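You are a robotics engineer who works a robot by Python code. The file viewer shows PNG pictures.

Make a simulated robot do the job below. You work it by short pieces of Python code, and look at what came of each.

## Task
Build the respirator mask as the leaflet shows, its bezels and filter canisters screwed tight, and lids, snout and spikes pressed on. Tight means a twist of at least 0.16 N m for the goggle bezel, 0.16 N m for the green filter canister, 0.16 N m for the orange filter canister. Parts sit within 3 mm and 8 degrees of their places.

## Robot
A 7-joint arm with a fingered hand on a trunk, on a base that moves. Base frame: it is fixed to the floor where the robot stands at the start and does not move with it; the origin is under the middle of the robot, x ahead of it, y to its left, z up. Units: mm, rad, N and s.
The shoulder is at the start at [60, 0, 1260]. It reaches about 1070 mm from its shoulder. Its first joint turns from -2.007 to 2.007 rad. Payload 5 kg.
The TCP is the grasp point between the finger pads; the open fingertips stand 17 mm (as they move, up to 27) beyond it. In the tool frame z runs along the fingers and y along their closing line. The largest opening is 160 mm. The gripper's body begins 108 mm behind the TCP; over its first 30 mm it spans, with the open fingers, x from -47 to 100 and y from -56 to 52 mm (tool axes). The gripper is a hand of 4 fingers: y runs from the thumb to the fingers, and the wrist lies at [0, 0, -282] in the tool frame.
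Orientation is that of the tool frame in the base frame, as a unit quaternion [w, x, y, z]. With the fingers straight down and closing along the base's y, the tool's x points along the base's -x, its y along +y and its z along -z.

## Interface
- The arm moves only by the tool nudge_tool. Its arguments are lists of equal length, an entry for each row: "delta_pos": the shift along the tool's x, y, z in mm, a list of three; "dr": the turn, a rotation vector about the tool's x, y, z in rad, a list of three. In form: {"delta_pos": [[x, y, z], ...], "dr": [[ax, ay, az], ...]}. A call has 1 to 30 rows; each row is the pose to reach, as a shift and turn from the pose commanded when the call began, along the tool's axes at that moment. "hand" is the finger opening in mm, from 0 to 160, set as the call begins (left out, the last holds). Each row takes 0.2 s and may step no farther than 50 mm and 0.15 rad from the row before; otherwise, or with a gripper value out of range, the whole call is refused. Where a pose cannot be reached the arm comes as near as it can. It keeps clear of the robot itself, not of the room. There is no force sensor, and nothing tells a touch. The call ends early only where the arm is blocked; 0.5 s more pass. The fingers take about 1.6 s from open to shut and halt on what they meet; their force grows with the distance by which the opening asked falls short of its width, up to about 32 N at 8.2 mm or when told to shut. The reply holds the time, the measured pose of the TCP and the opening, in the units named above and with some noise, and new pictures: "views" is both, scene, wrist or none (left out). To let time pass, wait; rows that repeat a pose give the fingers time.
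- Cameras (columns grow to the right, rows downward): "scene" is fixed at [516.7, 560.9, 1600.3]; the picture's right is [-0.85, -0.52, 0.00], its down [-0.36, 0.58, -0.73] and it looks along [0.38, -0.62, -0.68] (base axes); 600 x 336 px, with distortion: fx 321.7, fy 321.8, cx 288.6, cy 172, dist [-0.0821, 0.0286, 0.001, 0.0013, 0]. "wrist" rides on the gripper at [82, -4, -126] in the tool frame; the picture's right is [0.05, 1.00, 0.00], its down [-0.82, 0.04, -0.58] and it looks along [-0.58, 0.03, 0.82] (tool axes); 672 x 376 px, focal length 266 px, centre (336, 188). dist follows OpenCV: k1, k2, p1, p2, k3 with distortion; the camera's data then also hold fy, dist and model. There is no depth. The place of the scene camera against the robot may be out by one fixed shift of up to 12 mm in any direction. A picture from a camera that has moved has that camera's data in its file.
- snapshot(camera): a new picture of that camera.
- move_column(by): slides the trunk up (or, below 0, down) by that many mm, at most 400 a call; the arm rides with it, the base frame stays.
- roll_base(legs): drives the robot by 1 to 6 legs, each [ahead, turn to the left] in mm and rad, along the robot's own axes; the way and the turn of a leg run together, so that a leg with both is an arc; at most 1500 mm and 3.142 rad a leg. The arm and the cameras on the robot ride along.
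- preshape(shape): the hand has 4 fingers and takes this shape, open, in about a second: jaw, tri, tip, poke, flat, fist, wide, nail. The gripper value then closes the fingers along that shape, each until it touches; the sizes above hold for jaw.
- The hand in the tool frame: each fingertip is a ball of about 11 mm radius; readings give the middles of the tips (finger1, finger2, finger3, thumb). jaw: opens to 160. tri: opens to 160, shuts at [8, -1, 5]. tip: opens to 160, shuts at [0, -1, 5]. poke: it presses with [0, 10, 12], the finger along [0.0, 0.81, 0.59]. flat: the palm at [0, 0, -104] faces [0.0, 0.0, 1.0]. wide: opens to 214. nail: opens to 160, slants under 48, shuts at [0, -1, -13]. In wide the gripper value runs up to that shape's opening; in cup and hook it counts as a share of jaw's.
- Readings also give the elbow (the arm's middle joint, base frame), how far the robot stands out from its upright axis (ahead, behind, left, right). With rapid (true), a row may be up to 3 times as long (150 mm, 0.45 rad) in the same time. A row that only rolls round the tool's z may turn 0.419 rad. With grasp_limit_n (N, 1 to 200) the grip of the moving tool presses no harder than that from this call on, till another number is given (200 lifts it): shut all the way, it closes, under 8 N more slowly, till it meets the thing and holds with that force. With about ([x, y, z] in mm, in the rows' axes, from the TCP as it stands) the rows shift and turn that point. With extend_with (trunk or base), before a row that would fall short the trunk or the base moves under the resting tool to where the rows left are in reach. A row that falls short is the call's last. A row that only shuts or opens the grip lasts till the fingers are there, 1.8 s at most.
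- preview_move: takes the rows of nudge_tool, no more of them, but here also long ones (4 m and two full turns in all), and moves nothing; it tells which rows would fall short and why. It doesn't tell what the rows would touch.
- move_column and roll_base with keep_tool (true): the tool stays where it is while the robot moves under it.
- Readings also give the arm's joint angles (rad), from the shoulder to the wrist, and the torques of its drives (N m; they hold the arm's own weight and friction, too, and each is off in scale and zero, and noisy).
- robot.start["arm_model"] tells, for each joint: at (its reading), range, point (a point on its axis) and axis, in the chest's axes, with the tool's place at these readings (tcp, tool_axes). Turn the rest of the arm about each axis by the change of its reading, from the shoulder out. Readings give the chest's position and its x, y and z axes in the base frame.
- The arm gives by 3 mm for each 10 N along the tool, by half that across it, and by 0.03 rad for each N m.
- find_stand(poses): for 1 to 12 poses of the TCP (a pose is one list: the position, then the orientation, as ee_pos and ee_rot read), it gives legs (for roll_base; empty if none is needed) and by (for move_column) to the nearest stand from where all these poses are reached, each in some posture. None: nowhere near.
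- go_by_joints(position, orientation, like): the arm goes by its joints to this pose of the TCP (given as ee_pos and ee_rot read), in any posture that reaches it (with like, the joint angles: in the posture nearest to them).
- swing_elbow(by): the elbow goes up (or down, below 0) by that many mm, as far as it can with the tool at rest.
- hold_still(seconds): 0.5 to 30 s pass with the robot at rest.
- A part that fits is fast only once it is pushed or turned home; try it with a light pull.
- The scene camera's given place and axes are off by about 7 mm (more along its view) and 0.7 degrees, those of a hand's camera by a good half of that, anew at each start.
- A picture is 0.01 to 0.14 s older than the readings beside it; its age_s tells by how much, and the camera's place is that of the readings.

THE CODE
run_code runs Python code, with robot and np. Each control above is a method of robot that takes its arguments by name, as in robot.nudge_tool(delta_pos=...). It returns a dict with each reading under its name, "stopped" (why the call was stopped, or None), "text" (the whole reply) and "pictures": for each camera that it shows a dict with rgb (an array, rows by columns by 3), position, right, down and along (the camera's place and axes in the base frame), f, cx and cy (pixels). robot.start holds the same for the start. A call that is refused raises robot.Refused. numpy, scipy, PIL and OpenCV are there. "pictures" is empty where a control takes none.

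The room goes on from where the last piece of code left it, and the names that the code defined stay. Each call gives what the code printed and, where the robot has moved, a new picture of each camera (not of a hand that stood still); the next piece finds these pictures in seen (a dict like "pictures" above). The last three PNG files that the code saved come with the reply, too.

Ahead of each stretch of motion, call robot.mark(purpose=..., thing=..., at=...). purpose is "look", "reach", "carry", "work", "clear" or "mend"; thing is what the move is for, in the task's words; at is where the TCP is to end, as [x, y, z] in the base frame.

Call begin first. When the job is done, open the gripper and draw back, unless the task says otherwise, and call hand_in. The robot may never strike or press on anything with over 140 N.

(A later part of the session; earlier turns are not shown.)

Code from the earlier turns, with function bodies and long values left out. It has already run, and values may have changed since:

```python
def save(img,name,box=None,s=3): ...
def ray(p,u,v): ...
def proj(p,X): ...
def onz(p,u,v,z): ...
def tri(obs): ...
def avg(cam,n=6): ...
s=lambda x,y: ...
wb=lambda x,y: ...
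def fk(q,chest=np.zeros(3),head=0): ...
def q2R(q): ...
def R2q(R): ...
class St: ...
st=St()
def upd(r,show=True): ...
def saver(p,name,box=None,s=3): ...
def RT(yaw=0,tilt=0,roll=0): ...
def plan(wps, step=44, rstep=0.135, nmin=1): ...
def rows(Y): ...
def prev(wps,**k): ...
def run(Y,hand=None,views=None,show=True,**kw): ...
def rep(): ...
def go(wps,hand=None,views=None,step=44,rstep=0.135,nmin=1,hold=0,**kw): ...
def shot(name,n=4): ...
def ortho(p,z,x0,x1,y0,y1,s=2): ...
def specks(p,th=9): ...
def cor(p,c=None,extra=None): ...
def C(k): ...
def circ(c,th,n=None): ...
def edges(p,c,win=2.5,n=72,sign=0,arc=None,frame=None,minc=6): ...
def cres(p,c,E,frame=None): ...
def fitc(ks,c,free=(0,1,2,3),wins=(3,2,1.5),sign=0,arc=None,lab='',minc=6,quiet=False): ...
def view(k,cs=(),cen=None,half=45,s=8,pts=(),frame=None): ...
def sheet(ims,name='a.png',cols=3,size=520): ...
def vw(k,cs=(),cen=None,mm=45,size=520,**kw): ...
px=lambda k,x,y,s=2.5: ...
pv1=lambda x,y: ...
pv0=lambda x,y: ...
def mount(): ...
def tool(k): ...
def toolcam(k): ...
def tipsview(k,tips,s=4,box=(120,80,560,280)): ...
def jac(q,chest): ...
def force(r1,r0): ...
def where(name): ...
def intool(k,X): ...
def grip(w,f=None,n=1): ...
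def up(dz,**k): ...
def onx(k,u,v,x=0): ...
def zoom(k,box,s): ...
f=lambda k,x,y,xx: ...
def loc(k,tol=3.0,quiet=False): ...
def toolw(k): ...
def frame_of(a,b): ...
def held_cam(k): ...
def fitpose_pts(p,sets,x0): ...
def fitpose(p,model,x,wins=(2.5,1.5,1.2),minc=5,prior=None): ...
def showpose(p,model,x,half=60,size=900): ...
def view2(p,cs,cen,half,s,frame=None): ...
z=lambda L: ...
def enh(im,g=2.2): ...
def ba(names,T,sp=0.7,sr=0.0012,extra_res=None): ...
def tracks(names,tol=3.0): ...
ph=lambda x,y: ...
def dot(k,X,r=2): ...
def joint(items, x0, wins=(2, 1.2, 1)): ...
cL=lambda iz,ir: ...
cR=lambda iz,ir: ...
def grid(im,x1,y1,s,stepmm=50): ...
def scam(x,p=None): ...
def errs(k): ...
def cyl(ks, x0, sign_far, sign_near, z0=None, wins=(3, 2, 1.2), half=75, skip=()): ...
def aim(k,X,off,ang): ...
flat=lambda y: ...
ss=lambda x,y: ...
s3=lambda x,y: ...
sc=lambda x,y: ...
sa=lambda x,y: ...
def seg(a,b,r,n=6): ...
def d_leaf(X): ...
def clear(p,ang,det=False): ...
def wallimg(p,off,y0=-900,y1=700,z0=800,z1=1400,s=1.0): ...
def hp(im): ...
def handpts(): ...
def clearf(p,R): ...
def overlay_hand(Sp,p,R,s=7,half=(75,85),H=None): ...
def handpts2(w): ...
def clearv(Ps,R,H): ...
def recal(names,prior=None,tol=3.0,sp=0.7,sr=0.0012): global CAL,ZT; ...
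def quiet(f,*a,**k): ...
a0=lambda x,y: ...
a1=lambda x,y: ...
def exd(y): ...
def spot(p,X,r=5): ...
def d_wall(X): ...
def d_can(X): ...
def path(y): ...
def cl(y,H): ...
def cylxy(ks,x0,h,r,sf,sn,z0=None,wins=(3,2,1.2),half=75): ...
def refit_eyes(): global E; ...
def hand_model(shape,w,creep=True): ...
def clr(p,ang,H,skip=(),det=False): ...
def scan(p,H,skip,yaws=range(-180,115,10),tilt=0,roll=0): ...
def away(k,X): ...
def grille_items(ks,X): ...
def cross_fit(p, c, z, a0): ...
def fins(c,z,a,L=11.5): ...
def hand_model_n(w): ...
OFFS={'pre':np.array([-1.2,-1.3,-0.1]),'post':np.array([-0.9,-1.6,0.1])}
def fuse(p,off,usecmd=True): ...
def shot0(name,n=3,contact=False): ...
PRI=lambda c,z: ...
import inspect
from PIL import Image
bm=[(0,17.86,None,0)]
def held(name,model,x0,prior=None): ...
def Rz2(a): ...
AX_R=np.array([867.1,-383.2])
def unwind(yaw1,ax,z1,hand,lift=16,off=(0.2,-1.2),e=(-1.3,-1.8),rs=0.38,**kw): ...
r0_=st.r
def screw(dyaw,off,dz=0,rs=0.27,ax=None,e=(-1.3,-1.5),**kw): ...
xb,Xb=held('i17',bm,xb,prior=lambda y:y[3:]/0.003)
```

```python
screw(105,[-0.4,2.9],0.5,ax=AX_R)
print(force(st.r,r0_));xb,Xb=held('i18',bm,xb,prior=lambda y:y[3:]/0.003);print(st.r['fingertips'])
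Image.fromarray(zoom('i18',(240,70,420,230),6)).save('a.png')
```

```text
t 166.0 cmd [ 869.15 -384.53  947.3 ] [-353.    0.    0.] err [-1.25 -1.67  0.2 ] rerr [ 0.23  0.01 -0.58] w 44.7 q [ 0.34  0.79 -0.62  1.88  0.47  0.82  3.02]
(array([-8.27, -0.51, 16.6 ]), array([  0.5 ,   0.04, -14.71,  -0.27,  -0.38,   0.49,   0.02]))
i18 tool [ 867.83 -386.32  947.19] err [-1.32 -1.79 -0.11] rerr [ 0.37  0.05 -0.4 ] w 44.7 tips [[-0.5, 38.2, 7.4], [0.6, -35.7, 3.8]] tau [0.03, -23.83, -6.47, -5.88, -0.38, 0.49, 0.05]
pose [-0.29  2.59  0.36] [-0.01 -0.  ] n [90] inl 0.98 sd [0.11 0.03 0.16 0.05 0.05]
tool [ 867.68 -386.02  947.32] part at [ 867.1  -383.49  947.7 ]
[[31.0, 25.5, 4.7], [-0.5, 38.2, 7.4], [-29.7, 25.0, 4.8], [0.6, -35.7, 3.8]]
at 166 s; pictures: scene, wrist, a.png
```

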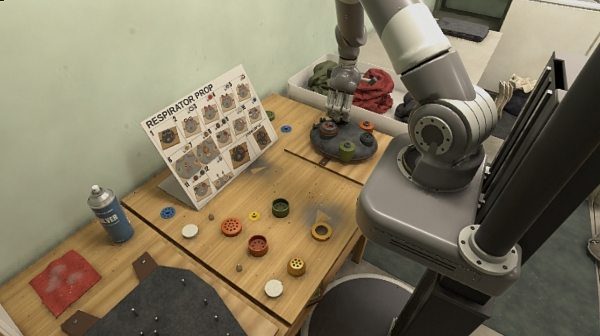

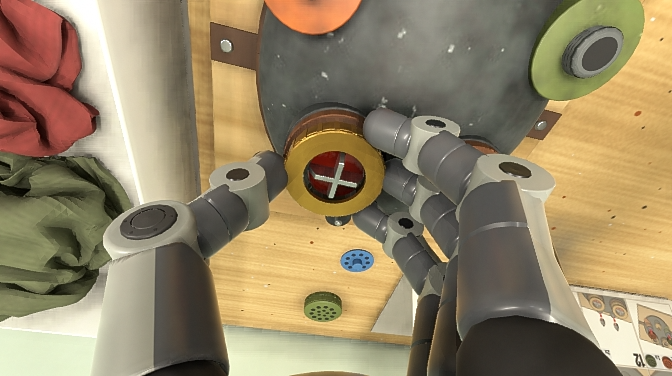

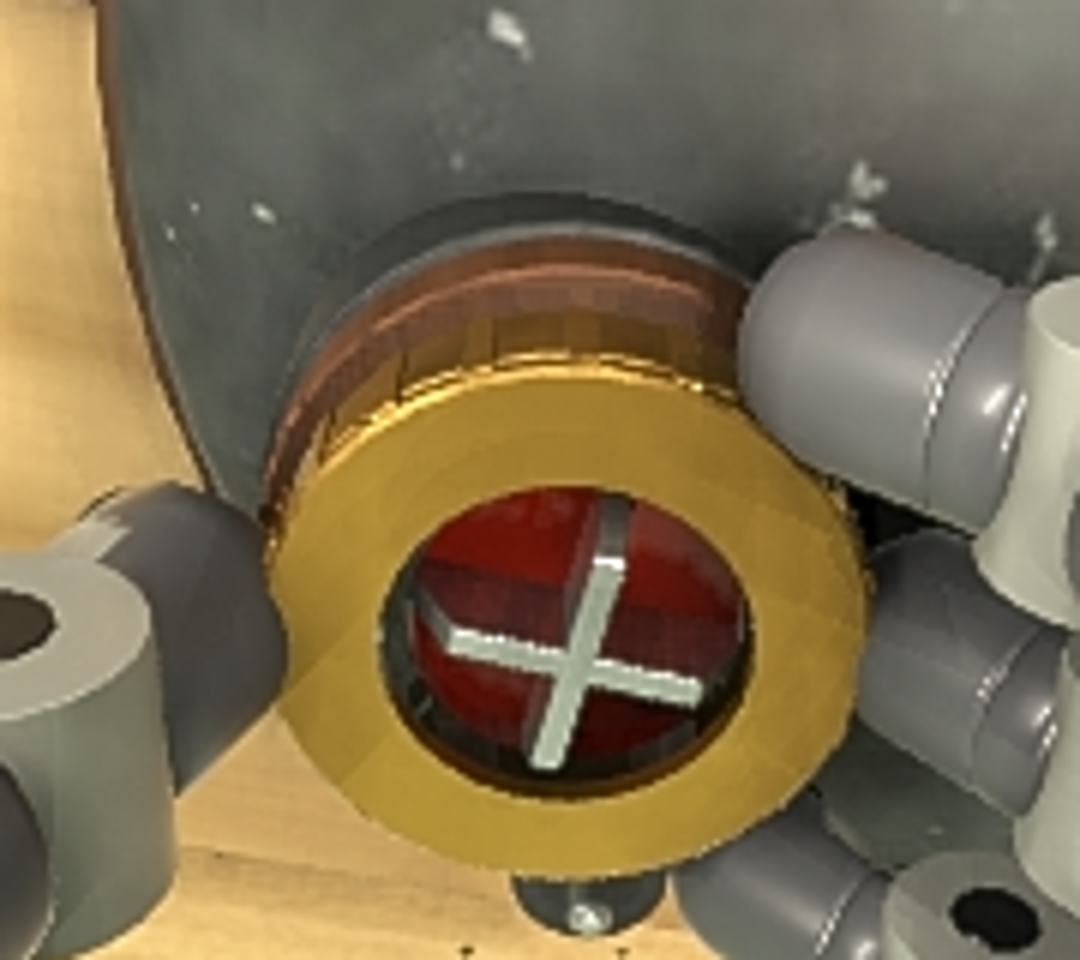

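```python
unwind(62,AX_R,947.6,68,lift=16,off=(-0.3,1.8),e=(-1.2,-1.0))
r0_=st.r
xb,Xb=held('i19',bm,[-0.3,1.8,-0.3,0,0],prior=lambda y:y[3:]/0.003)
if np.hypot(xb[0]+0.3,xb[1]-1.8)<1.8:
    grip(20,12,n=3)
    screw(100,[-0.3,2.6],0.5,ax=AX_R)
    print(force(st.r,r0_));xb,Xb=held('i20',bm,xb,prior=lambda y:y[3:]/0.003);print(st.r['fingertips'])
    Image.fromarray(zoom('i20',(240,70,420,230),6)).save('a.png')
```

```text
26
t 172.6 cmd [ 870.03 -382.78  947.6 ] [62.  0.  0.] err [-2.13 -1.02 -0.1 ] rerr [ 0.14  0.22 -0.15] w 67.0 q [ 1.54  0.96  0.94  1.88 -1.31  1.04 -2.99]
i19 tool [ 868.66 -383.82  947.85] err [-1.37 -1.04  0.25] rerr [ 0.12  0.19 -0.28] w 67.0 tips [[-0.3, 45.4, 7.2], [0.5, -46.2, 4.0]] tau [-0.23, -24.14, 8.28, -5.73, -0.03, 0.01, 0.04]
pose [-0.6   1.54 -0.12] [-0.01 -0.  ] n [90] inl 0.99 sd [0.1  0.03 0.16 0.05 0.05]
tool [ 868.59 -383.27  947.66] part at [ 866.95 -383.07  947.54]
grip t 174.1 w 45.0 tips [[-0.1, 38.8, 7.5], [-0.3, -35.8, 3.4]]
t 176.1 cmd [ 867.04 -383.93  947.1 ] [-38.   0.   0.] err [-1.24 -2.87  0.7 ] rerr [ 0.11 -0.04 -0.43] w 44.2 q [ 1.45  0.87  0.8   1.88 -1.12  0.92 -1.31]
(array([-2.16,  1.24, -1.11]), array([-0.62,  0.38, -2.32,  0.63,  0.38,  0.58, -0.04]))
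i20 tool [ 865.65 -386.05  947.09] err [-1.39 -2.12 -0.01] rerr [ 0.18 -0.04 -0.41] w 44.2 tips [[-0.1, 38.8, 7.5], [0.1, -35.0, 3.7]] tau [-0.85, -23.76, 5.96, -5.1, 0.35, 0.59, 0.0]
pose [0.05 3.44 0.35] [ 0. -0.] n [90] inl 1.0 sd [0.11 0.03 0.16 0.05 0.05]
tool [ 865.12 -386.19  946.44] part at [ 867.29 -383.53  946.8 ]
[[30.2, 26.6, 5.7], [-0.1, 38.8, 7.5], [-30.5, 25.2, 4.8], [0.1, -35.0, 3.7]]
at 176 s; pictures: scene, wrist, a.png
```

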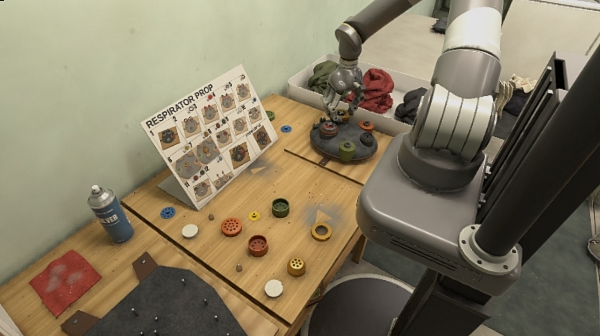

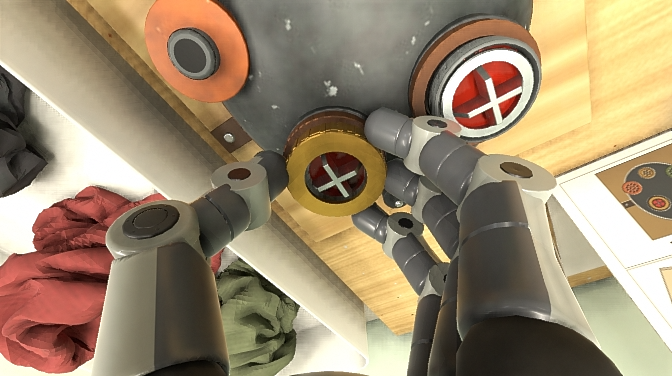

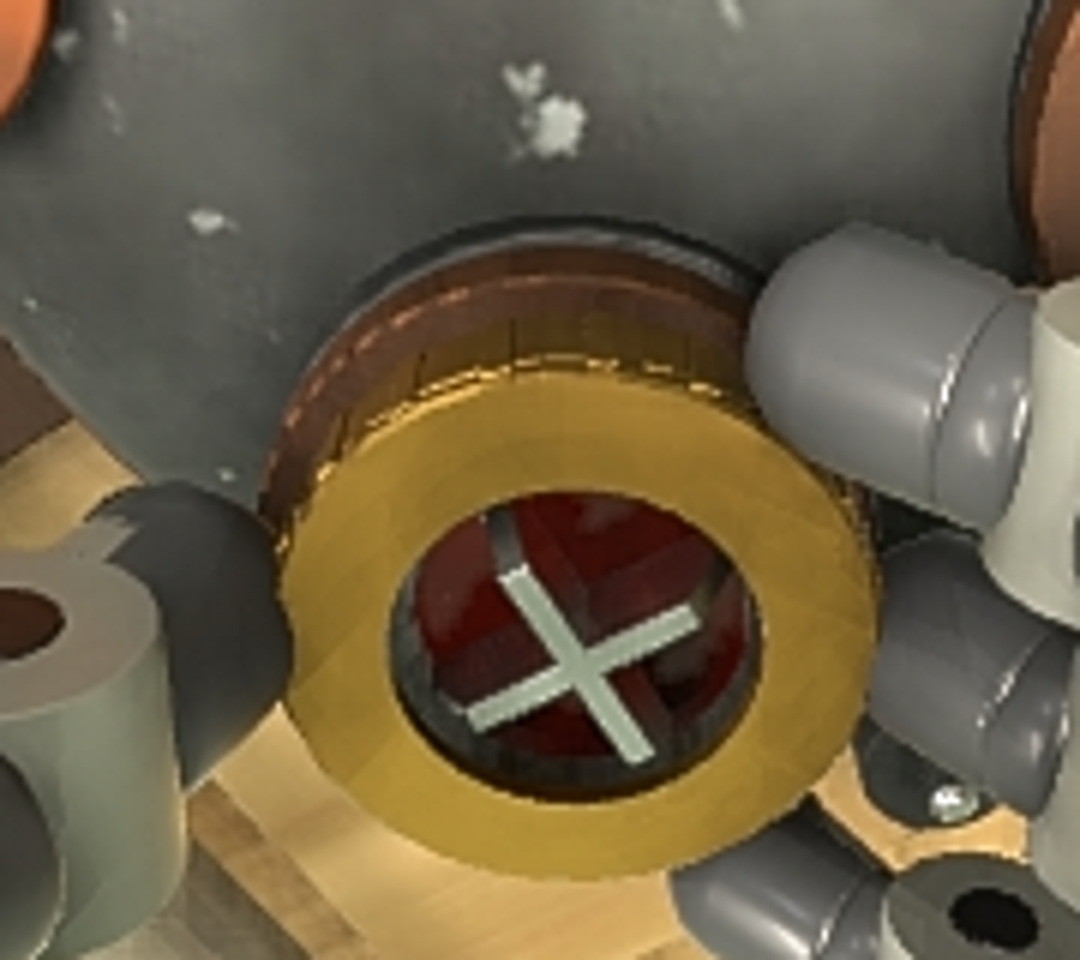

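```python
screw(100,[-0.1,3.3],0.1,ax=AX_R)
print(force(st.r,r0_));xb,Xb=held('i21',bm,xb,prior=lambda y:y[3:]/0.003);print(st.r['fingertips'])
Image.fromarray(zoom('i21',(240,70,420,230),6)).save('a.png')
```

```text
t 178.2 cmd [ 866.12 -379.31  947.  ] [-138.    0.    0.] err [-2.32 -1.69  0.1 ] rerr [ 0.04 -0.11 -0.16] w 44.1 q [ 1.26  0.75  0.54  1.9  -0.81  0.76  0.3 ]
(array([-3.04, -1.08,  0.51]), array([-0.55, -0.36, -4.56, -1.41,  0.12,  0.54,  0.  ]))
i21 tool [ 864.03 -380.31  947.13] err [-2.09 -1.    0.13] rerr [ 0.01 -0.11 -0.22] w 44.1 tips [[0.6, 40.3, 7.2], [0.0, -34.9, 3.7]] tau [-0.78, -24.5, 3.72, -7.14, 0.09, 0.55, 0.04]
loc: few 1
pose [-0.03  4.62 -0.17] [-0.01  0.01] n [86] inl 0.92 sd [0.12 0.04 0.18 0.05 0.05]
tool [ 864.03 -380.31  947.13] part at [ 867.13 -383.73  946.96]
[[30.2, 26.6, 5.7], [0.6, 40.3, 7.2], [-29.6, 26.1, 5.1], [0.0, -34.9, 3.7]]
at 178 s; pictures: scene, wrist, a.png
```

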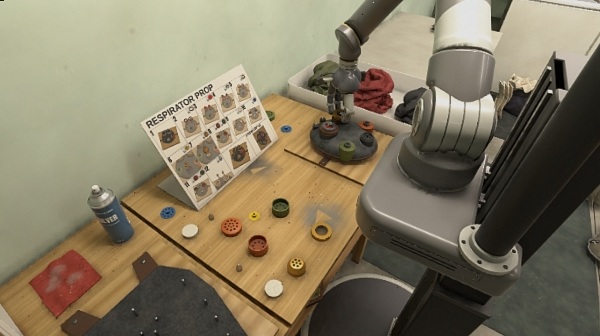

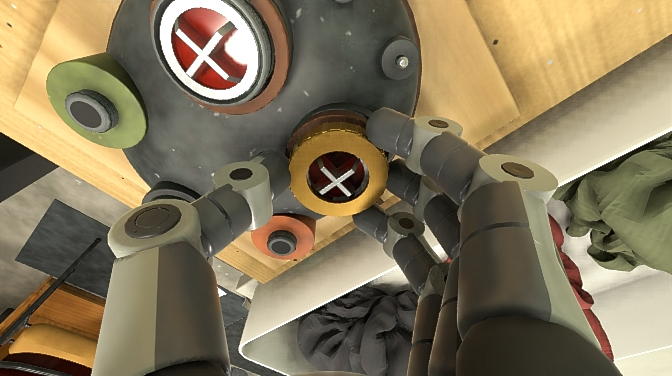

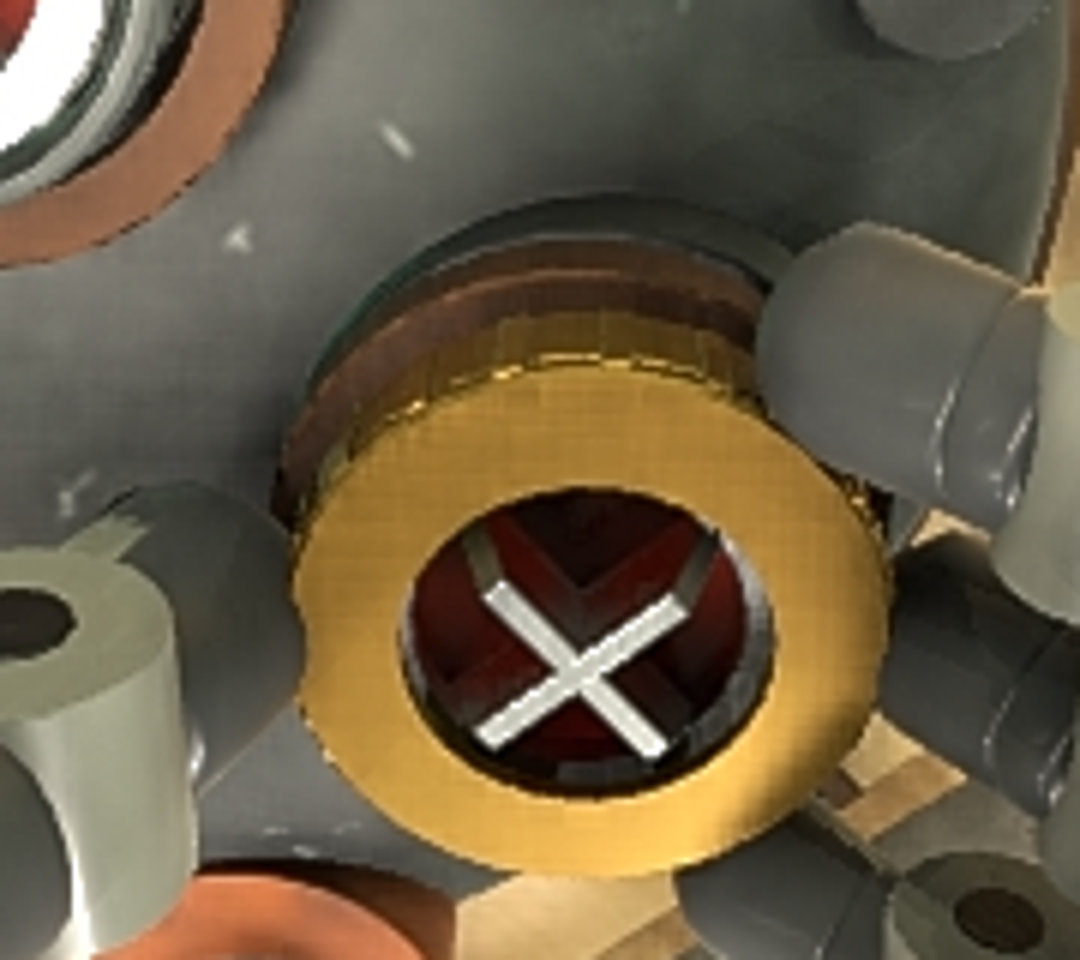

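```python
screw(90,[-0.1,3.6],0.0,ax=AX_R)
print(force(st.r,r0_));xb,Xb=held('i22',bm,xb,prior=lambda y:y[3:]/0.003);print(st.r['fingertips'])
Image.fromarray(zoom('i22',(240,70,420,230),6)).save('a.png')
```

```text
t 180.1 cmd [ 871.01 -379.22  947.  ] [-228.    0.    0.] err [-0.31 -3.18  0.6 ] rerr [-0.27  0.24  0.56] w 43.3 q [ 0.98  0.69  0.21  1.88 -0.42  0.69  1.61]
(array([-6.27,  0.76,  3.55]), array([ 0.01, -0.5 , -7.57,  0.56,  0.52,  1.22,  0.53]))
i22 tool [ 871.2  -381.41  947.53] err [ 0.2  -2.19  0.53] rerr [-0.19  0.2   0.5 ] w 43.3 tips [[0.4, 40.9, 6.9], [-0.5, -34.5, 3.9]] tau [-0.22, -24.64, 0.71, -5.17, 0.49, 1.23, 0.57]
pose [ 2.12  4.9  -1.44] [-0.02  0.  ] n [86] inl 0.82 sd [0.2  0.06 0.27 0.06 0.05]
tool [ 871.59 -381.42  947.27] part at [ 866.54 -383.16  945.86]
[[30.6, 23.5, 3.9], [0.4, 40.9, 6.9], [-29.9, 27.2, 4.7], [-0.5, -34.5, 3.9]]
at 180 s; pictures: scene, wrist, a.png
```

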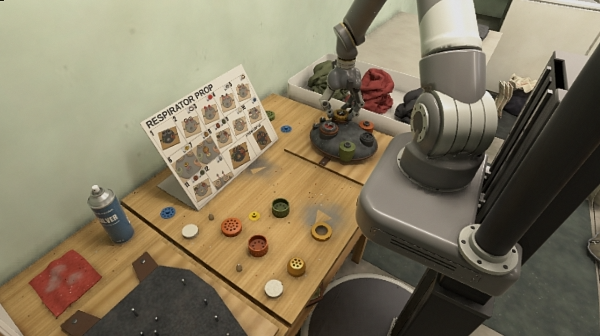

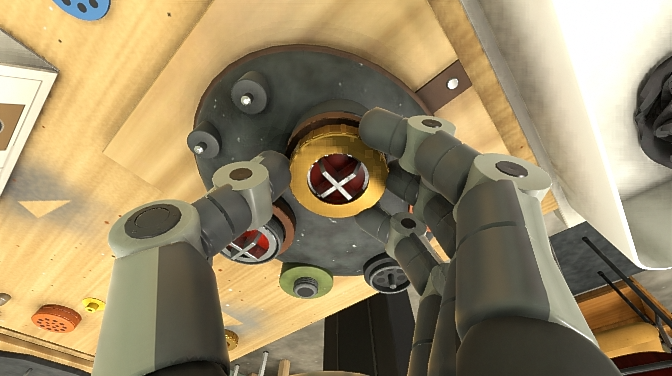

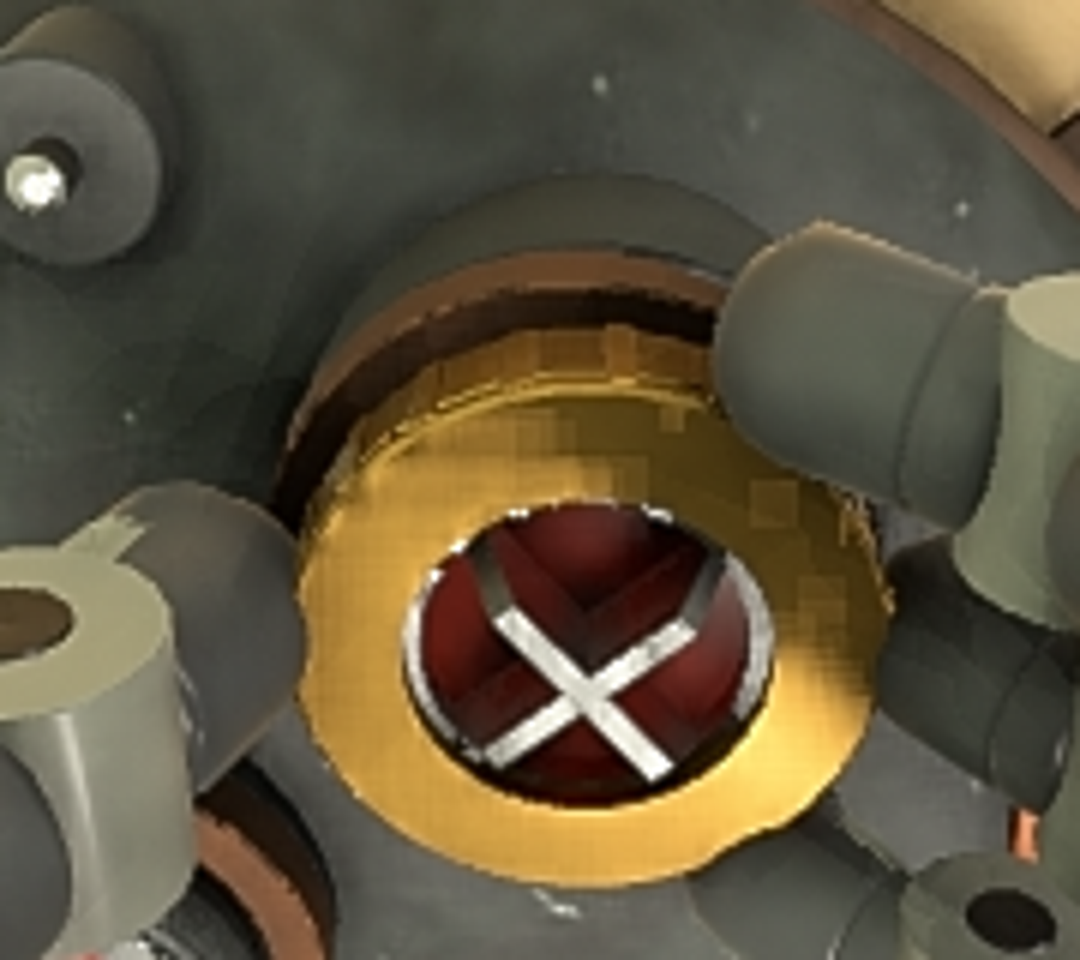

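```python
robot.mark(purpose='clear',thing='goggle bezel',at=[871,-379,965])
p0=st.cp.copy()
run([np.r_[p0,-228,0,0]]*2+[np.r_[p0+[0,0,6],-228,0,0],np.r_[p0+[0,0,20],-226,0,0]],hand=74,grasp_limit_n=200)
xb,Xb=held('i23',bm,[2,4,-21,0,0],prior=lambda y:y[3:]/0.003);print(st.r['fingertips'], st.r['chest position'])
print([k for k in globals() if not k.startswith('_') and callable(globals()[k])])
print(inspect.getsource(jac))
Image.fromarray(zoom('i23',(240,50,420,210),6)).save('a.png')
```

```text
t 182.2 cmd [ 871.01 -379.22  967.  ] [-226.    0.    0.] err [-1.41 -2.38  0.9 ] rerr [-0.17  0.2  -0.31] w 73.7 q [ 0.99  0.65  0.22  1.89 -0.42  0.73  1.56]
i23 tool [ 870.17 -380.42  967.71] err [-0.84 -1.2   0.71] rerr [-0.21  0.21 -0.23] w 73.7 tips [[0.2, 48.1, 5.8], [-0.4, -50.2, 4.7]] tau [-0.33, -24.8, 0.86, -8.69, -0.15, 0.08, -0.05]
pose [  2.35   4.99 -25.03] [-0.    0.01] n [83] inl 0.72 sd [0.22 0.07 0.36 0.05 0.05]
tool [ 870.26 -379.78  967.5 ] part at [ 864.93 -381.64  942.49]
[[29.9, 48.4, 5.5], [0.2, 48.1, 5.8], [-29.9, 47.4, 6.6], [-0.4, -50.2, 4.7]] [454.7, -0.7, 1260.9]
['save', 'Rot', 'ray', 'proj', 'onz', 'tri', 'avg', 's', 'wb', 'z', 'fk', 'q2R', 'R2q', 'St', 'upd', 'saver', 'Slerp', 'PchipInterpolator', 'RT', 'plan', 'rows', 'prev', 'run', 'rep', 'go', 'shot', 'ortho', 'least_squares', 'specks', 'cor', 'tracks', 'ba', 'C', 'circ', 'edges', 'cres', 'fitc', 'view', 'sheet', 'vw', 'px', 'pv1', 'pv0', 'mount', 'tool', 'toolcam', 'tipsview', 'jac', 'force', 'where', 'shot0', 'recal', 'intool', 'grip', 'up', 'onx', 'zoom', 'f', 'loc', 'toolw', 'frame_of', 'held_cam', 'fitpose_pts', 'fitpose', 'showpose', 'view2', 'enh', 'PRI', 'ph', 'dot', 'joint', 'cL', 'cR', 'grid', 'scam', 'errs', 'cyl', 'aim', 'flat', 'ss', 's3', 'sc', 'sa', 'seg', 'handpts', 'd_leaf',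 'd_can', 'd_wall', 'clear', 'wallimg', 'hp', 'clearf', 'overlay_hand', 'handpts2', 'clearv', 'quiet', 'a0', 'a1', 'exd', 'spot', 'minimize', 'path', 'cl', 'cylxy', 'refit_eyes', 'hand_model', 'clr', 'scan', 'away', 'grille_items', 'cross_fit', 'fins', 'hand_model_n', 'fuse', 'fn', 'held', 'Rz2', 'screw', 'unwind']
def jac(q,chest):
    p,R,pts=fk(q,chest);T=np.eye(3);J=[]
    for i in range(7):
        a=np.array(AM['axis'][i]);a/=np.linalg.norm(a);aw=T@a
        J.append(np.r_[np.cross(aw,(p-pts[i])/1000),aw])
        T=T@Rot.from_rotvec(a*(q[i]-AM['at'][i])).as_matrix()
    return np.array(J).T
at 182 s; pictures: scene, wrist, a.png
```

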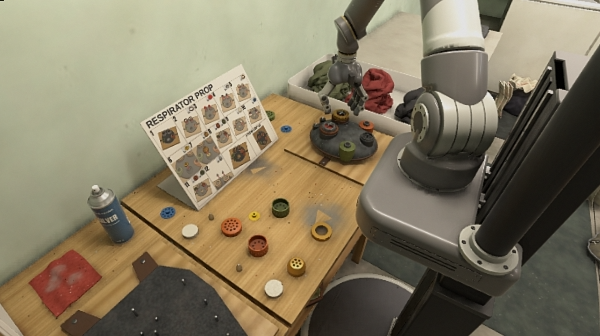

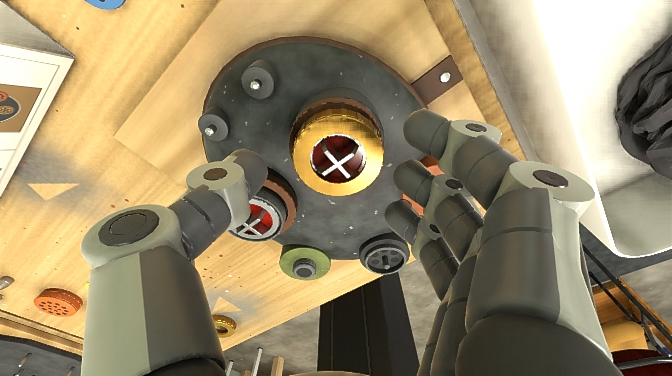

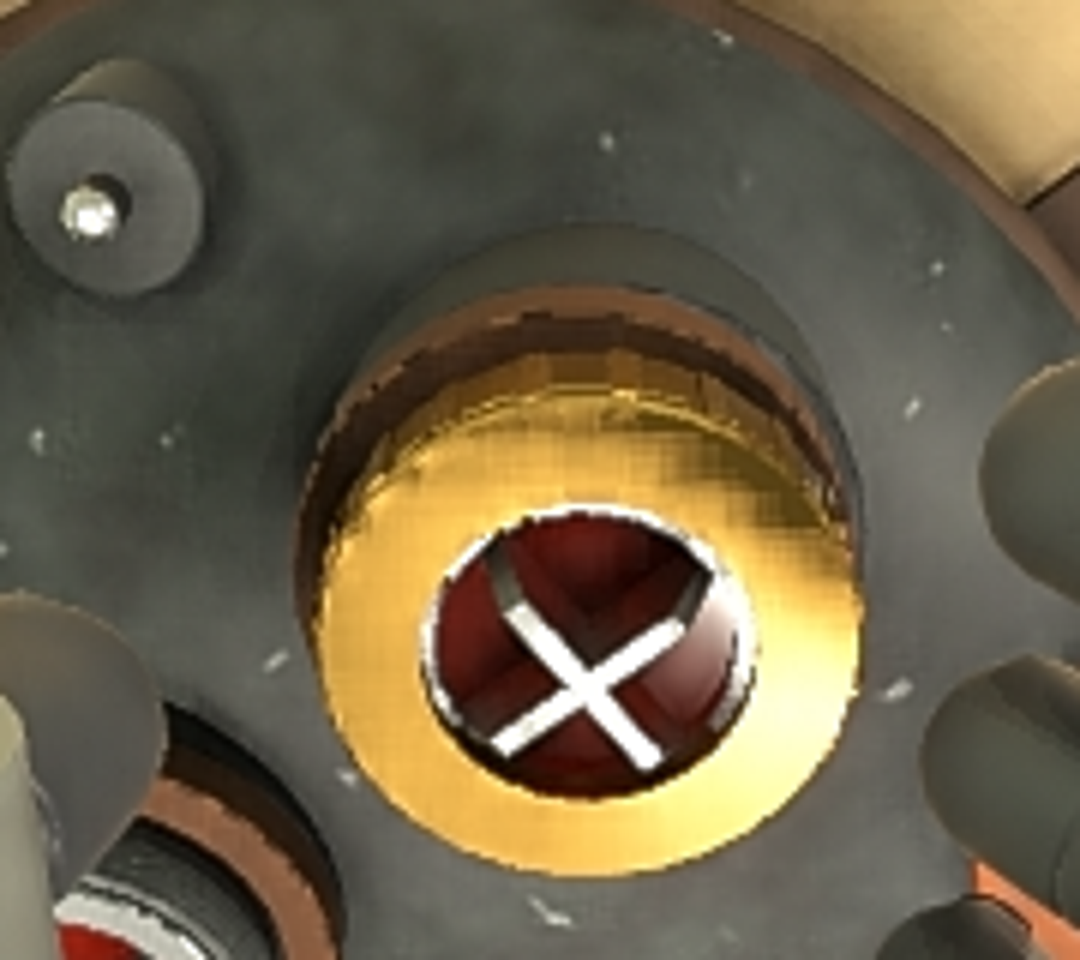

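```python
D=120
def pvs(wps,D=0):
    return prev([((p[0],p[1],p[2]-D),a) for p,a in wps])
for yaw in (-90,-45,0,45):
    print('bezelA yaw',yaw); r=pvs([((800,-150,1040),(-120,0,0)),((725,40,960),(yaw,0,0)),((719.5,48.6,857),(yaw,0,0))],D)
print('snout');r=pvs([((800,-150,1040),(-120,0,0)),((730,170,960),(-40,0,0)),((723,182,865),(-40,0,0))],D)
print('blueL');r=pvs([((800,-150,1040),(-120,0,0)),((900,200,1040),(0,0,0)),((1144,224,842),(0,0,0))],D)
print('lidG');r=pvs([((1000,-350,1040),(-120,0,0)),((1170,-355,858),(-60,0,0))],D)
print('blueR');r=pvs([((1000,-350,1040),(-120,0,0)),((1061,-320,842),(-60,0,0))],D)
```

```text
bezelA yaw -90
would fall short: row 17, 18, 19, 20, 21, 22, 23 (row 17: joint 4 at its end (1 is at the shoulder); short by 44.0 mm and 0.105 rad; another posture of the arm reaches the last pose; with extend_with the robot looks for a place from which the rows are in reach)
fingertips at the last pose, as now bent (base frame): [[767.0, 78.0, 732.0], [766.0, 48.0, 732.0], [765.0, 18.0, 732.0], [668.0, 48.0, 734.0]]
bezelA yaw -45
would fall short: row 17, 18, 19, 20, 21, 22, 23, 24, 25, 26, 27 (row 17: joint 4 at its end (1 is at the shoulder); short by 7.0 mm and 0.035 rad; another posture of the arm reaches the last pose; with extend_with the robot looks for a place from which the rows are in reach)
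fingertips at the last pose, as now bent (base frame): [[731.0, 103.0, 732.0], [752.0, 82.0, 732.0], [773.0, 60.0, 732.0], [683.0, 13.0, 734.0]]
bezelA yaw 0
would fall short: row 17, 18, 19, 20, 21, 22, 23, 24, 25, 26, 27, 28, 29, 30 (row 17: joint 4 at its end (1 is at the shoulder); short by 13.0 mm and 0.14 rad; another posture of the arm reaches the last pose; with extend_with the robot looks for a place from which the rows are in reach)
fingertips at the last pose, as now bent (base frame): [[689.0, 96.0, 732.0], [719.0, 96.0, 732.0], [749.0, 95.0, 732.0], [718.0, -2.0, 734.0]]
bezelA yaw 45
would fall short: row 16, 17, 18, 19, 20, 21, 22, 23, 24, 25, 26, 27, 28, 29, 30 (row 16: joint 4 at its end (1 is at the shoulder); short by 19.0 mm and 0.262 rad; another posture of the arm reaches the last pose; with extend_with the robot looks for a place from which the rows are in reach)
fingertips at the last pose, as now bent (base frame): [[663.0, 61.0, 732.0], [685.0, 82.0, 732.0], [707.0, 103.0, 732.0], [754.0, 13.0, 734.0]]
snout
would fall short: row 17, 18, 19, 20, 21, 22, 23, 24, 25, 26, 27, 28 (row 17: joint 4 at its end (1 is at the shoulder); short by 10.0 mm and 0.052 rad; another posture of the arm reaches the last pose; with extend_with the robot looks for a place from which the rows are in reach)
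fingertips at the last pose, as now bent (base frame): [[730.0, 238.0, 740.0], [753.0, 218.0, 740.0], [776.0, 198.0, 740.0], [690.0, 143.0, 742.0]]
blueL
would fall short: row 19, 20, 21, 22, 23, 24, 25, 26, 27, 28, 29, 30 (row 19: the arm would meet the robot's body; short by 3.0 mm and 0.733 rad; another posture of the arm reaches the last pose; with extend_with the robot looks for a place from which the rows are in reach)
fingertips at the last pose, as now bent (base frame): [[1114.0, 270.0, 716.0], [1144.0, 270.0, 716.0], [1174.0, 269.0, 716.0], [1143.0, 172.0, 718.0]]
lidG
every row is in reach
fingertips at the last pose, as now bent (base frame): [[1194.0, -307.0, 732.0], [1209.0, -333.0, 731.0], [1223.0, -360.0, 731.0], [1124.0, -382.0, 734.0]]
blueR
every row is in reach
fingertips at the last pose, as now bent (base frame): [[1085.0, -272.0, 716.0], [1100.0, -298.0, 716.0], [1114.0, -324.0, 716.0], [1015.0, -346.0, 718.0]]
at 182 s; pictures: scene, wrist
```

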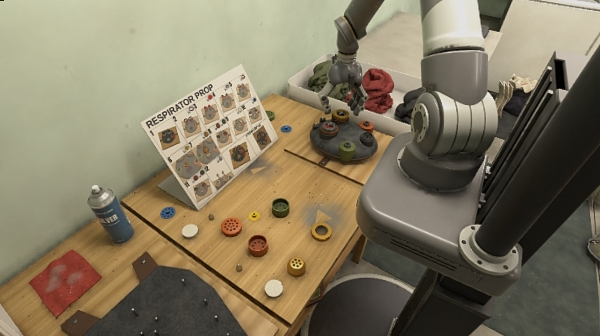

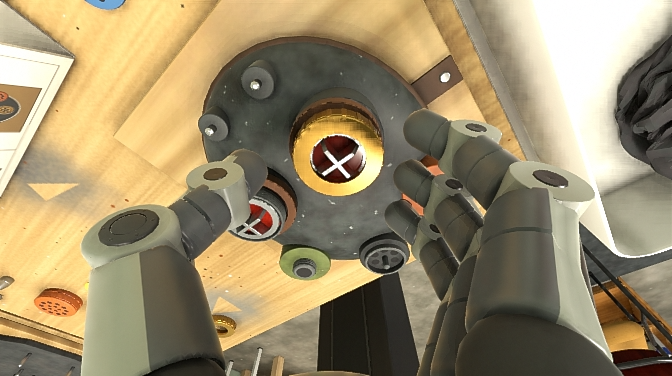

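```python
print([k for k in st.r if 'chest' in k], [st.r[k] for k in st.r if 'chest' in k])
W=[((865,-340,1005),(-200,0,0)),((850,-120,1000),(-125,0,0)),((821,50,925),(-60,0,0))]
r=prev(W)
```

```text
['chest position', 'chest axes'] [[454.7, -0.7, 1260.9], [[1.0, -0.002, -0.0001], [0.002, 1.0, 0.0001], [0.0001, -0.0001, 1.0]]]
every row is in reach
fingertips at the last pose, as now bent (base frame): [[847.0, 99.0, 920.0], [862.0, 73.0, 920.0], [876.0, 46.0, 920.0], [777.0, 24.0, 922.0]]
at 182 s; pictures: scene, wrist
```

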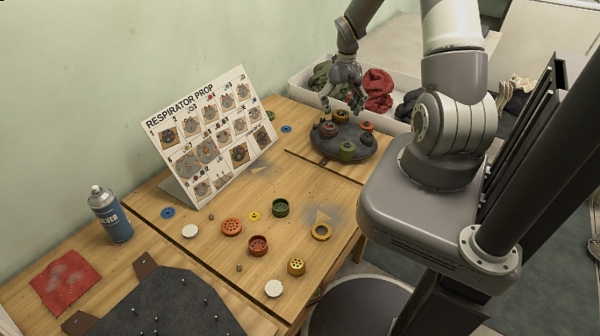

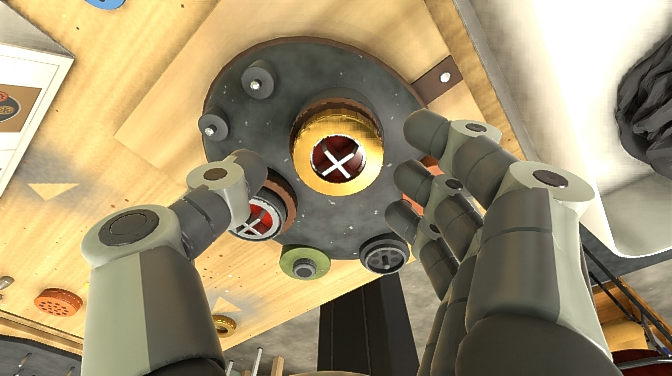

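```python
robot.mark(purpose='reach',thing='second goggle bezel',at=[720,50,857])
go(W,hand=74)
where('j0');loc('j0')
def roll(legs,**kw):
    c0=np.array(st.r['chest position']);a0=np.array(st.r['chest axes']);p_0=st.p.copy()
    r=robot.roll_base(legs=legs,**kw);upd(r)
    c1=np.array(r['chest position']);a1=np.array(r['chest axes'])
    dy=np.degrees(np.arctan2(a1[0,1],a1[0,0])-np.arctan2(a0[0,1],a0[0,0]))
    st.cp[:2]=c1[:2]+Rz2(dy)@(st.cp[:2]-c0[:2]);st.ang[0]+=dy;st.cR=RT(*st.ang)
    print('chest',c0,c1,'dyaw',dy,'cmd',st.cp,st.ang,'err',st.p-st.cp);return r
roll([[-100,0]])
where('j1');loc('j1')
bA=fitc(['j1'],[719.5,48.6,854.1,17.86],free=(0,1),lab='bezelA')
sheet([vw('j1',[bA],mm=50)],'a.png',1,700)
```

```text
t 187.2 cmd [821.  50. 925.] [-60.   0.   0.] err [-2.1 -1.1  0.7] rerr [-0.2   0.11 -0.  ] w 73.7 q [ 0.46  0.57  0.64  2.52 -1.25  0.42  0.59]
j0 tool [819.48  48.79 925.46] err [-1.52 -1.21  0.46] rerr [-0.11  0.04  0.04] w 73.7 tips [[0.2, 48.1, 5.8], [-0.4, -50.2, 4.7]] tau [-0.16, -16.59, 2.79, -3.09, 0.01, -0.12, -0.06]
loc j0 29 [-0.02  0.05  0.02] [-0.66 -0.08 -0.24] med 0.21
t 188.8 p [721.5  48.5 926.6] rot [-0.001, 0.501, 0.865, -0.001] w 73.7 stop None q [ 0.46  0.57  0.65  2.52 -1.25  0.42  0.59]
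chest [ 454.6   -0.6 1260.5] [ 355.4    0.8 1260.7] dyaw -0.03437726866348764 cmd [721.83  51.18 925.  ] [-60.03   0.     0.  ] err [-0.33 -2.68  1.6 ]
j1 tool [721.18  48.99 925.55] err [-0.65 -2.19  0.55] rerr [-0.06  0.14 -0.06] w 73.7 tips [[0.2, 48.1, 5.8], [-0.4, -50.2, 4.7]] tau [0.06, -15.93, 2.76, -3.39, 0.01, 0.07, -0.03]
loc j1 21 [-0.03 -0.03  0.03] [ 0.45  0.02 -0.24] med 0.24
bezelA [719.44  48.64 854.1   17.86] n [72] inl 1.0 med 0.07
at 189 s; pictures: scene, wrist, a.png
```

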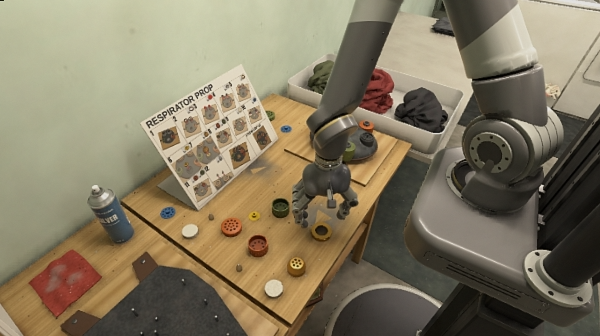

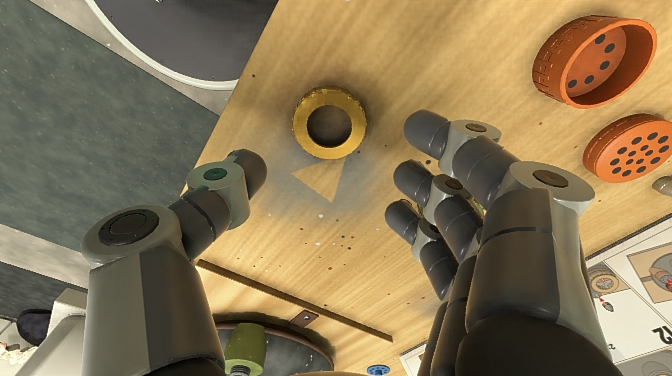

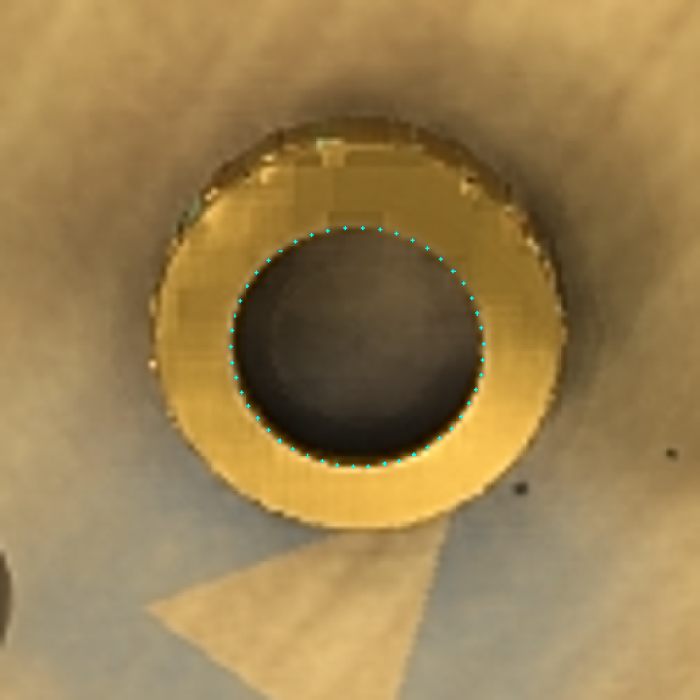

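```python
OFFS['post']=np.array([-0.5,-1.9,0.3])
tg=aim('j1',[bA[0],bA[1],857.3],[0,-0.7,0],(-60,0,0));print(tg)
robot.mark(purpose='reach',thing='second goggle bezel',at=tg.tolist())
r0_=st.r
go([((tg[0],tg[1],880),(-60,0,0)),(tg,(-60,0,0))],step=20)
print(force(st.r,r0_)[0]);xb,Xb=held('j2',bm,[0,-0.7,-4,0,0],prior=lambda y:y[3:]/0.003)
if np.hypot(xb[0],xb[1]+0.7)<1.6:
    grip(12,10,n=4)
    xb,Xb=held('j3',bm,xb,prior=lambda y:y[3:]/0.02);print(st.r['fingertips'])
    Image.fromarray(zoom('j3',(240,70,420,230),6)).save('a.png')
```

```text
[720.13  51.19 856.93]
t 190.2 cmd [720.13  51.19 856.93] [-60.   0.   0.] err [-0.33 -2.79  1.47] rerr [ 0.1  -0.06 -0.16] w 73.3 q [ 0.23  0.74  0.38  2.47 -1.76  0.29  1.16]
[-3.32 -0.76 11.92]
j2 tool [719.34  48.91 858.24] err [-0.8  -2.29  1.31] rerr [ 0.08  0.02 -0.09] w 73.3 tips [[0.3, 46.7, 5.9], [-0.4, -50.2, 4.7]] tau [-0.14, -18.78, 1.83, -0.94, -0.01, 0.0, -0.02]
pose [ 0.53  0.3  -4.71] [-0.   -0.01] n [90] inl 0.97 sd [0.11 0.03 0.17 0.05 0.05]
tool [719.    48.72 858.49] part at [719.52  48.41 853.78]
grip t 191.9 w 44.3 tips [[-0.1, 38.7, 5.8], [0.4, -34.2, 4.4]]
j3 tool [719.39  48.94 858.1 ] err [-0.75 -2.25  1.17] rerr [-0.01  0.03 -0.12] w 44.3 tips [[-0.1, 38.7, 5.8], [0.4, -34.2, 4.4]] tau [-0.6, -18.71, 1.98, -1.44, -0.07, -0.05, 0.0]
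pose [-0.15  3.46 -4.02] [-1.09 -0.04] n [90] inl 0.93 sd [0.16 0.04 0.25 0.3  0.25]
tool [719.11  48.83 858.33] part at [722.03  50.68 854.31]
[[30.4, 24.6, 5.4], [-0.1, 38.7, 5.8], [-29.8, 24.9, 5.7], [0.4, -34.2, 4.4]]
at 192 s; pictures: scene, wrist, a.png
```

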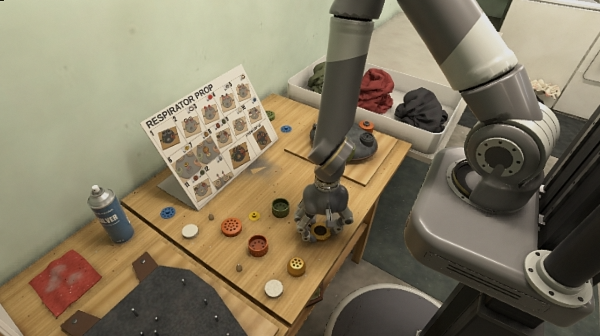

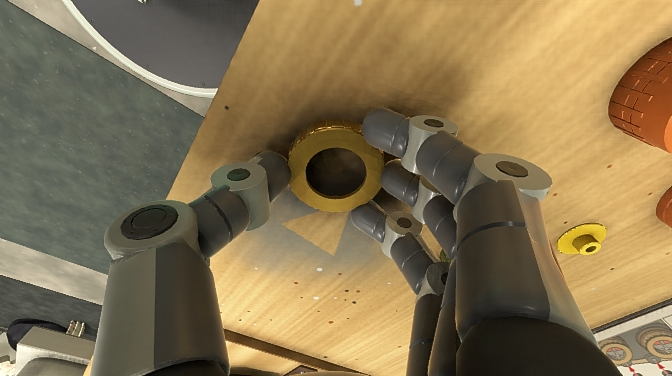

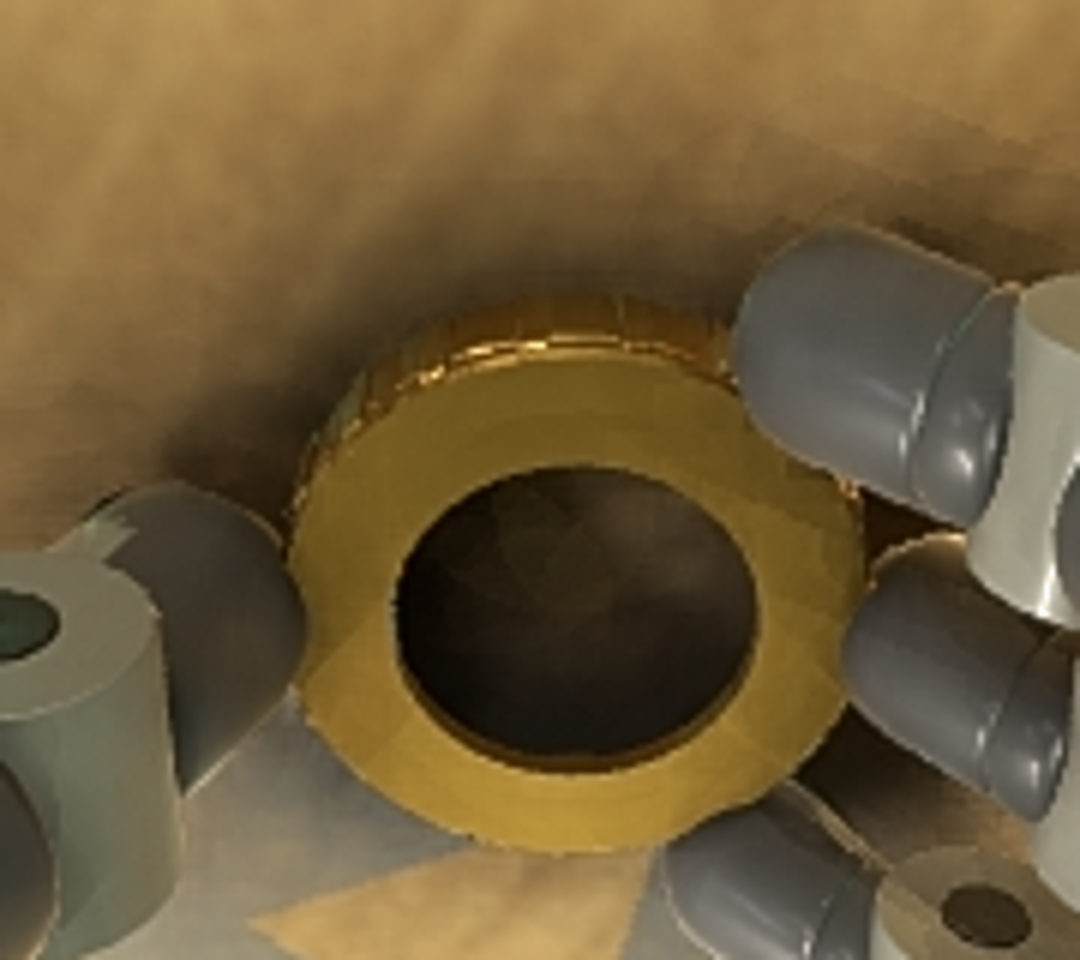

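```python
H=hand_model('tip',52)
for k,h in H.items(): print(k,len(h),h[:4].round(1).tolist())
```

```text
f1 18 [[30.0, 123.0, -12.0, 10.5], [30.0, 119.8, -17.0, 10.5], [30.0, 116.6, -22.0, 10.5], [30.0, 113.4, -27.0, 10.5]]
f3 18 [[-30.0, 123.0, -12.0, 10.5], [-30.0, 119.8, -17.0, 10.5], [-30.0, 116.6, -22.0, 10.5], [-30.0, 113.4, -27.0, 10.5]]
f2 18 [[0.0, 37.0, 6.0, 10.5], [0.0, 40.1, 1.4, 10.5], [0.0, 43.2, -3.2, 10.5], [0.0, 46.2, -7.8, 10.5]]
th 18 [[0.0, -38.0, 4.4, 12.5], [0.0, -39.4, -0.7, 12.5], [0.0, -40.8, -5.8, 12.5], [0.0, -42.2, -10.8, 12.5]]
palm 32 [[-27.0, -35.0, -125.0, 22.0], [-27.0, -35.0, -148.0, 22.0], [-27.0, -12.3, -125.0, 22.0], [-27.0, -12.3, -148.0, 22.0]]
cam 3 [[50.0, -4.0, -150.0, 22.0], [67.0, -4.0, -144.0, 22.0], [84.0, -4.0, -138.0, 22.0]]
wrist 12 [[0.0, 0.0, -170.0, 42.0], [0.0, 0.0, -179.0, 42.0], [0.0, 0.0, -188.0, 42.0], [0.0, 0.0, -197.0, 42.0]]
at 192 s; pictures: none, as the robot has not moved
```

```python
AX_L=np.array([872.9,-297.7]);EE=np.array([-1.0,-2.0])
Y0=72
pxy=AX_L-Rz2(Y0)@xb[:2]-EE
p0=st.cp.copy()
W=[((742,-5,945),(-25,0,0)),((835,-225,1003),(45,0,0)),((pxy[0]-1,pxy[1]+3,990),(68,0,0)),((pxy[0],pxy[1],971),(Y0,0,0))]
sv=(st.cp.copy(),st.ang.copy());st.cp=p0+[0,0,20];Y2=plan(W,step=40);st.cp=sv[0]
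Y=np.vstack([[np.r_[p0+[0,0,d],st.ang] for d in (4,11,20)],Y2]);print(len(Y))
dp,dr=rows(Y);print(robot.preview_move(delta_pos=dp,dr=dr)['text'])
Yp=np.vstack([Y[::2],Y[-1:],[np.r_[pxy,950,Y0-a,0,0] for a in range(0,430,28)]]);dp,dr=rows(Yp);print(len(Yp),robot.preview_move(delta_pos=dp,dr=dr)['text'])
```

```text
22
every row is in reach
fingertips at the last pose, as now bent (base frame): [[844.0, -320.0, 967.0], [840.0, -287.0, 966.0], [862.0, -263.0, 966.0], [910.0, -310.0, 968.0]]
28 would fall short: row 25, 26 (row 25: joint 7 at its end (1 is at the shoulder); short by 1.0 mm and 0.349 rad; another posture of the arm reaches the last pose; with extend_with the robot looks for a place from which the rows are in reach)
fingertips at the last pose, as now bent (base frame): [[842.0, -281.0, 946.0], [869.0, -261.0, 945.0], [901.0, -268.0, 945.0], [884.0, -333.0, 947.0]]
at 192 s; pictures: scene, wrist
```

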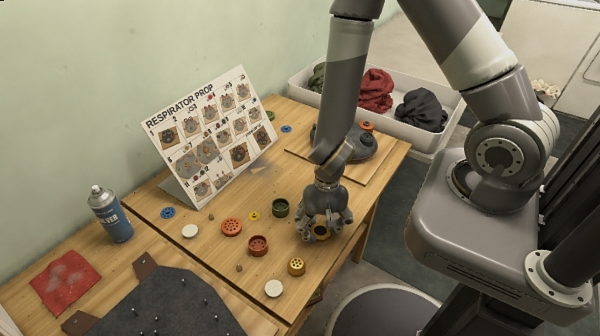

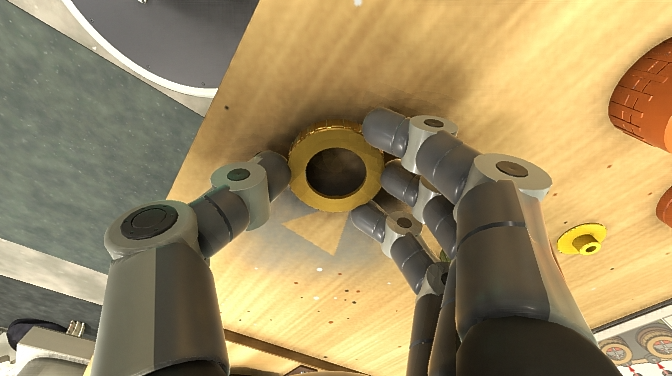

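```python
robot.mark(purpose='carry',thing='second goggle bezel',at=[pxy[0],pxy[1],956])
run(Y)
xb,Xb=held('j4',bm,xb);print(st.r['fingertips'])
Image.fromarray(zoom('j4',(240,70,420,230),6)).save('a.png')
sheet([vw('j4',[[*AX_L,932,31.2],[*AX_L,943.3,24.0],[*AX_L,950.7,1]],mm=45,size=900)],'b.png',1,900)
```

```text
t 196.8 cmd [ 877.24 -296.62  971.  ] [72.  0.  0.] err [-0.34 -2.78  1.5 ] rerr [-0.07  0.09  0.18] w 43.3 q [ 1.26  0.95  0.94  1.79 -1.25  1.1  -3.02]
j4 tool [ 877.14 -299.    972.11] err [-0.1  -2.37  1.11] rerr [-0.12  0.19  0.07] w 43.3 tips [[-0.1, 38.7, 5.8], [0.3, -36.3, 4.1]] tau [-0.61, -24.61, 8.18, -6.61, -0.14, 0.02, -0.01]
pose [ 0.62  3.25 -6.82] [-0.74  3.78] n [90] inl 0.95 sd [0.22 0.04 0.35 0.3  0.36]
tool [ 876.82 -298.97  972.06] part at [ 873.89 -297.38  965.25]
[[30.4, 24.6, 5.4], [-0.1, 38.7, 5.8], [-29.4, 24.0, 4.5], [0.3, -36.3, 4.1]]
at 197 s; pictures: scene, wrist, a.png, b.png
```

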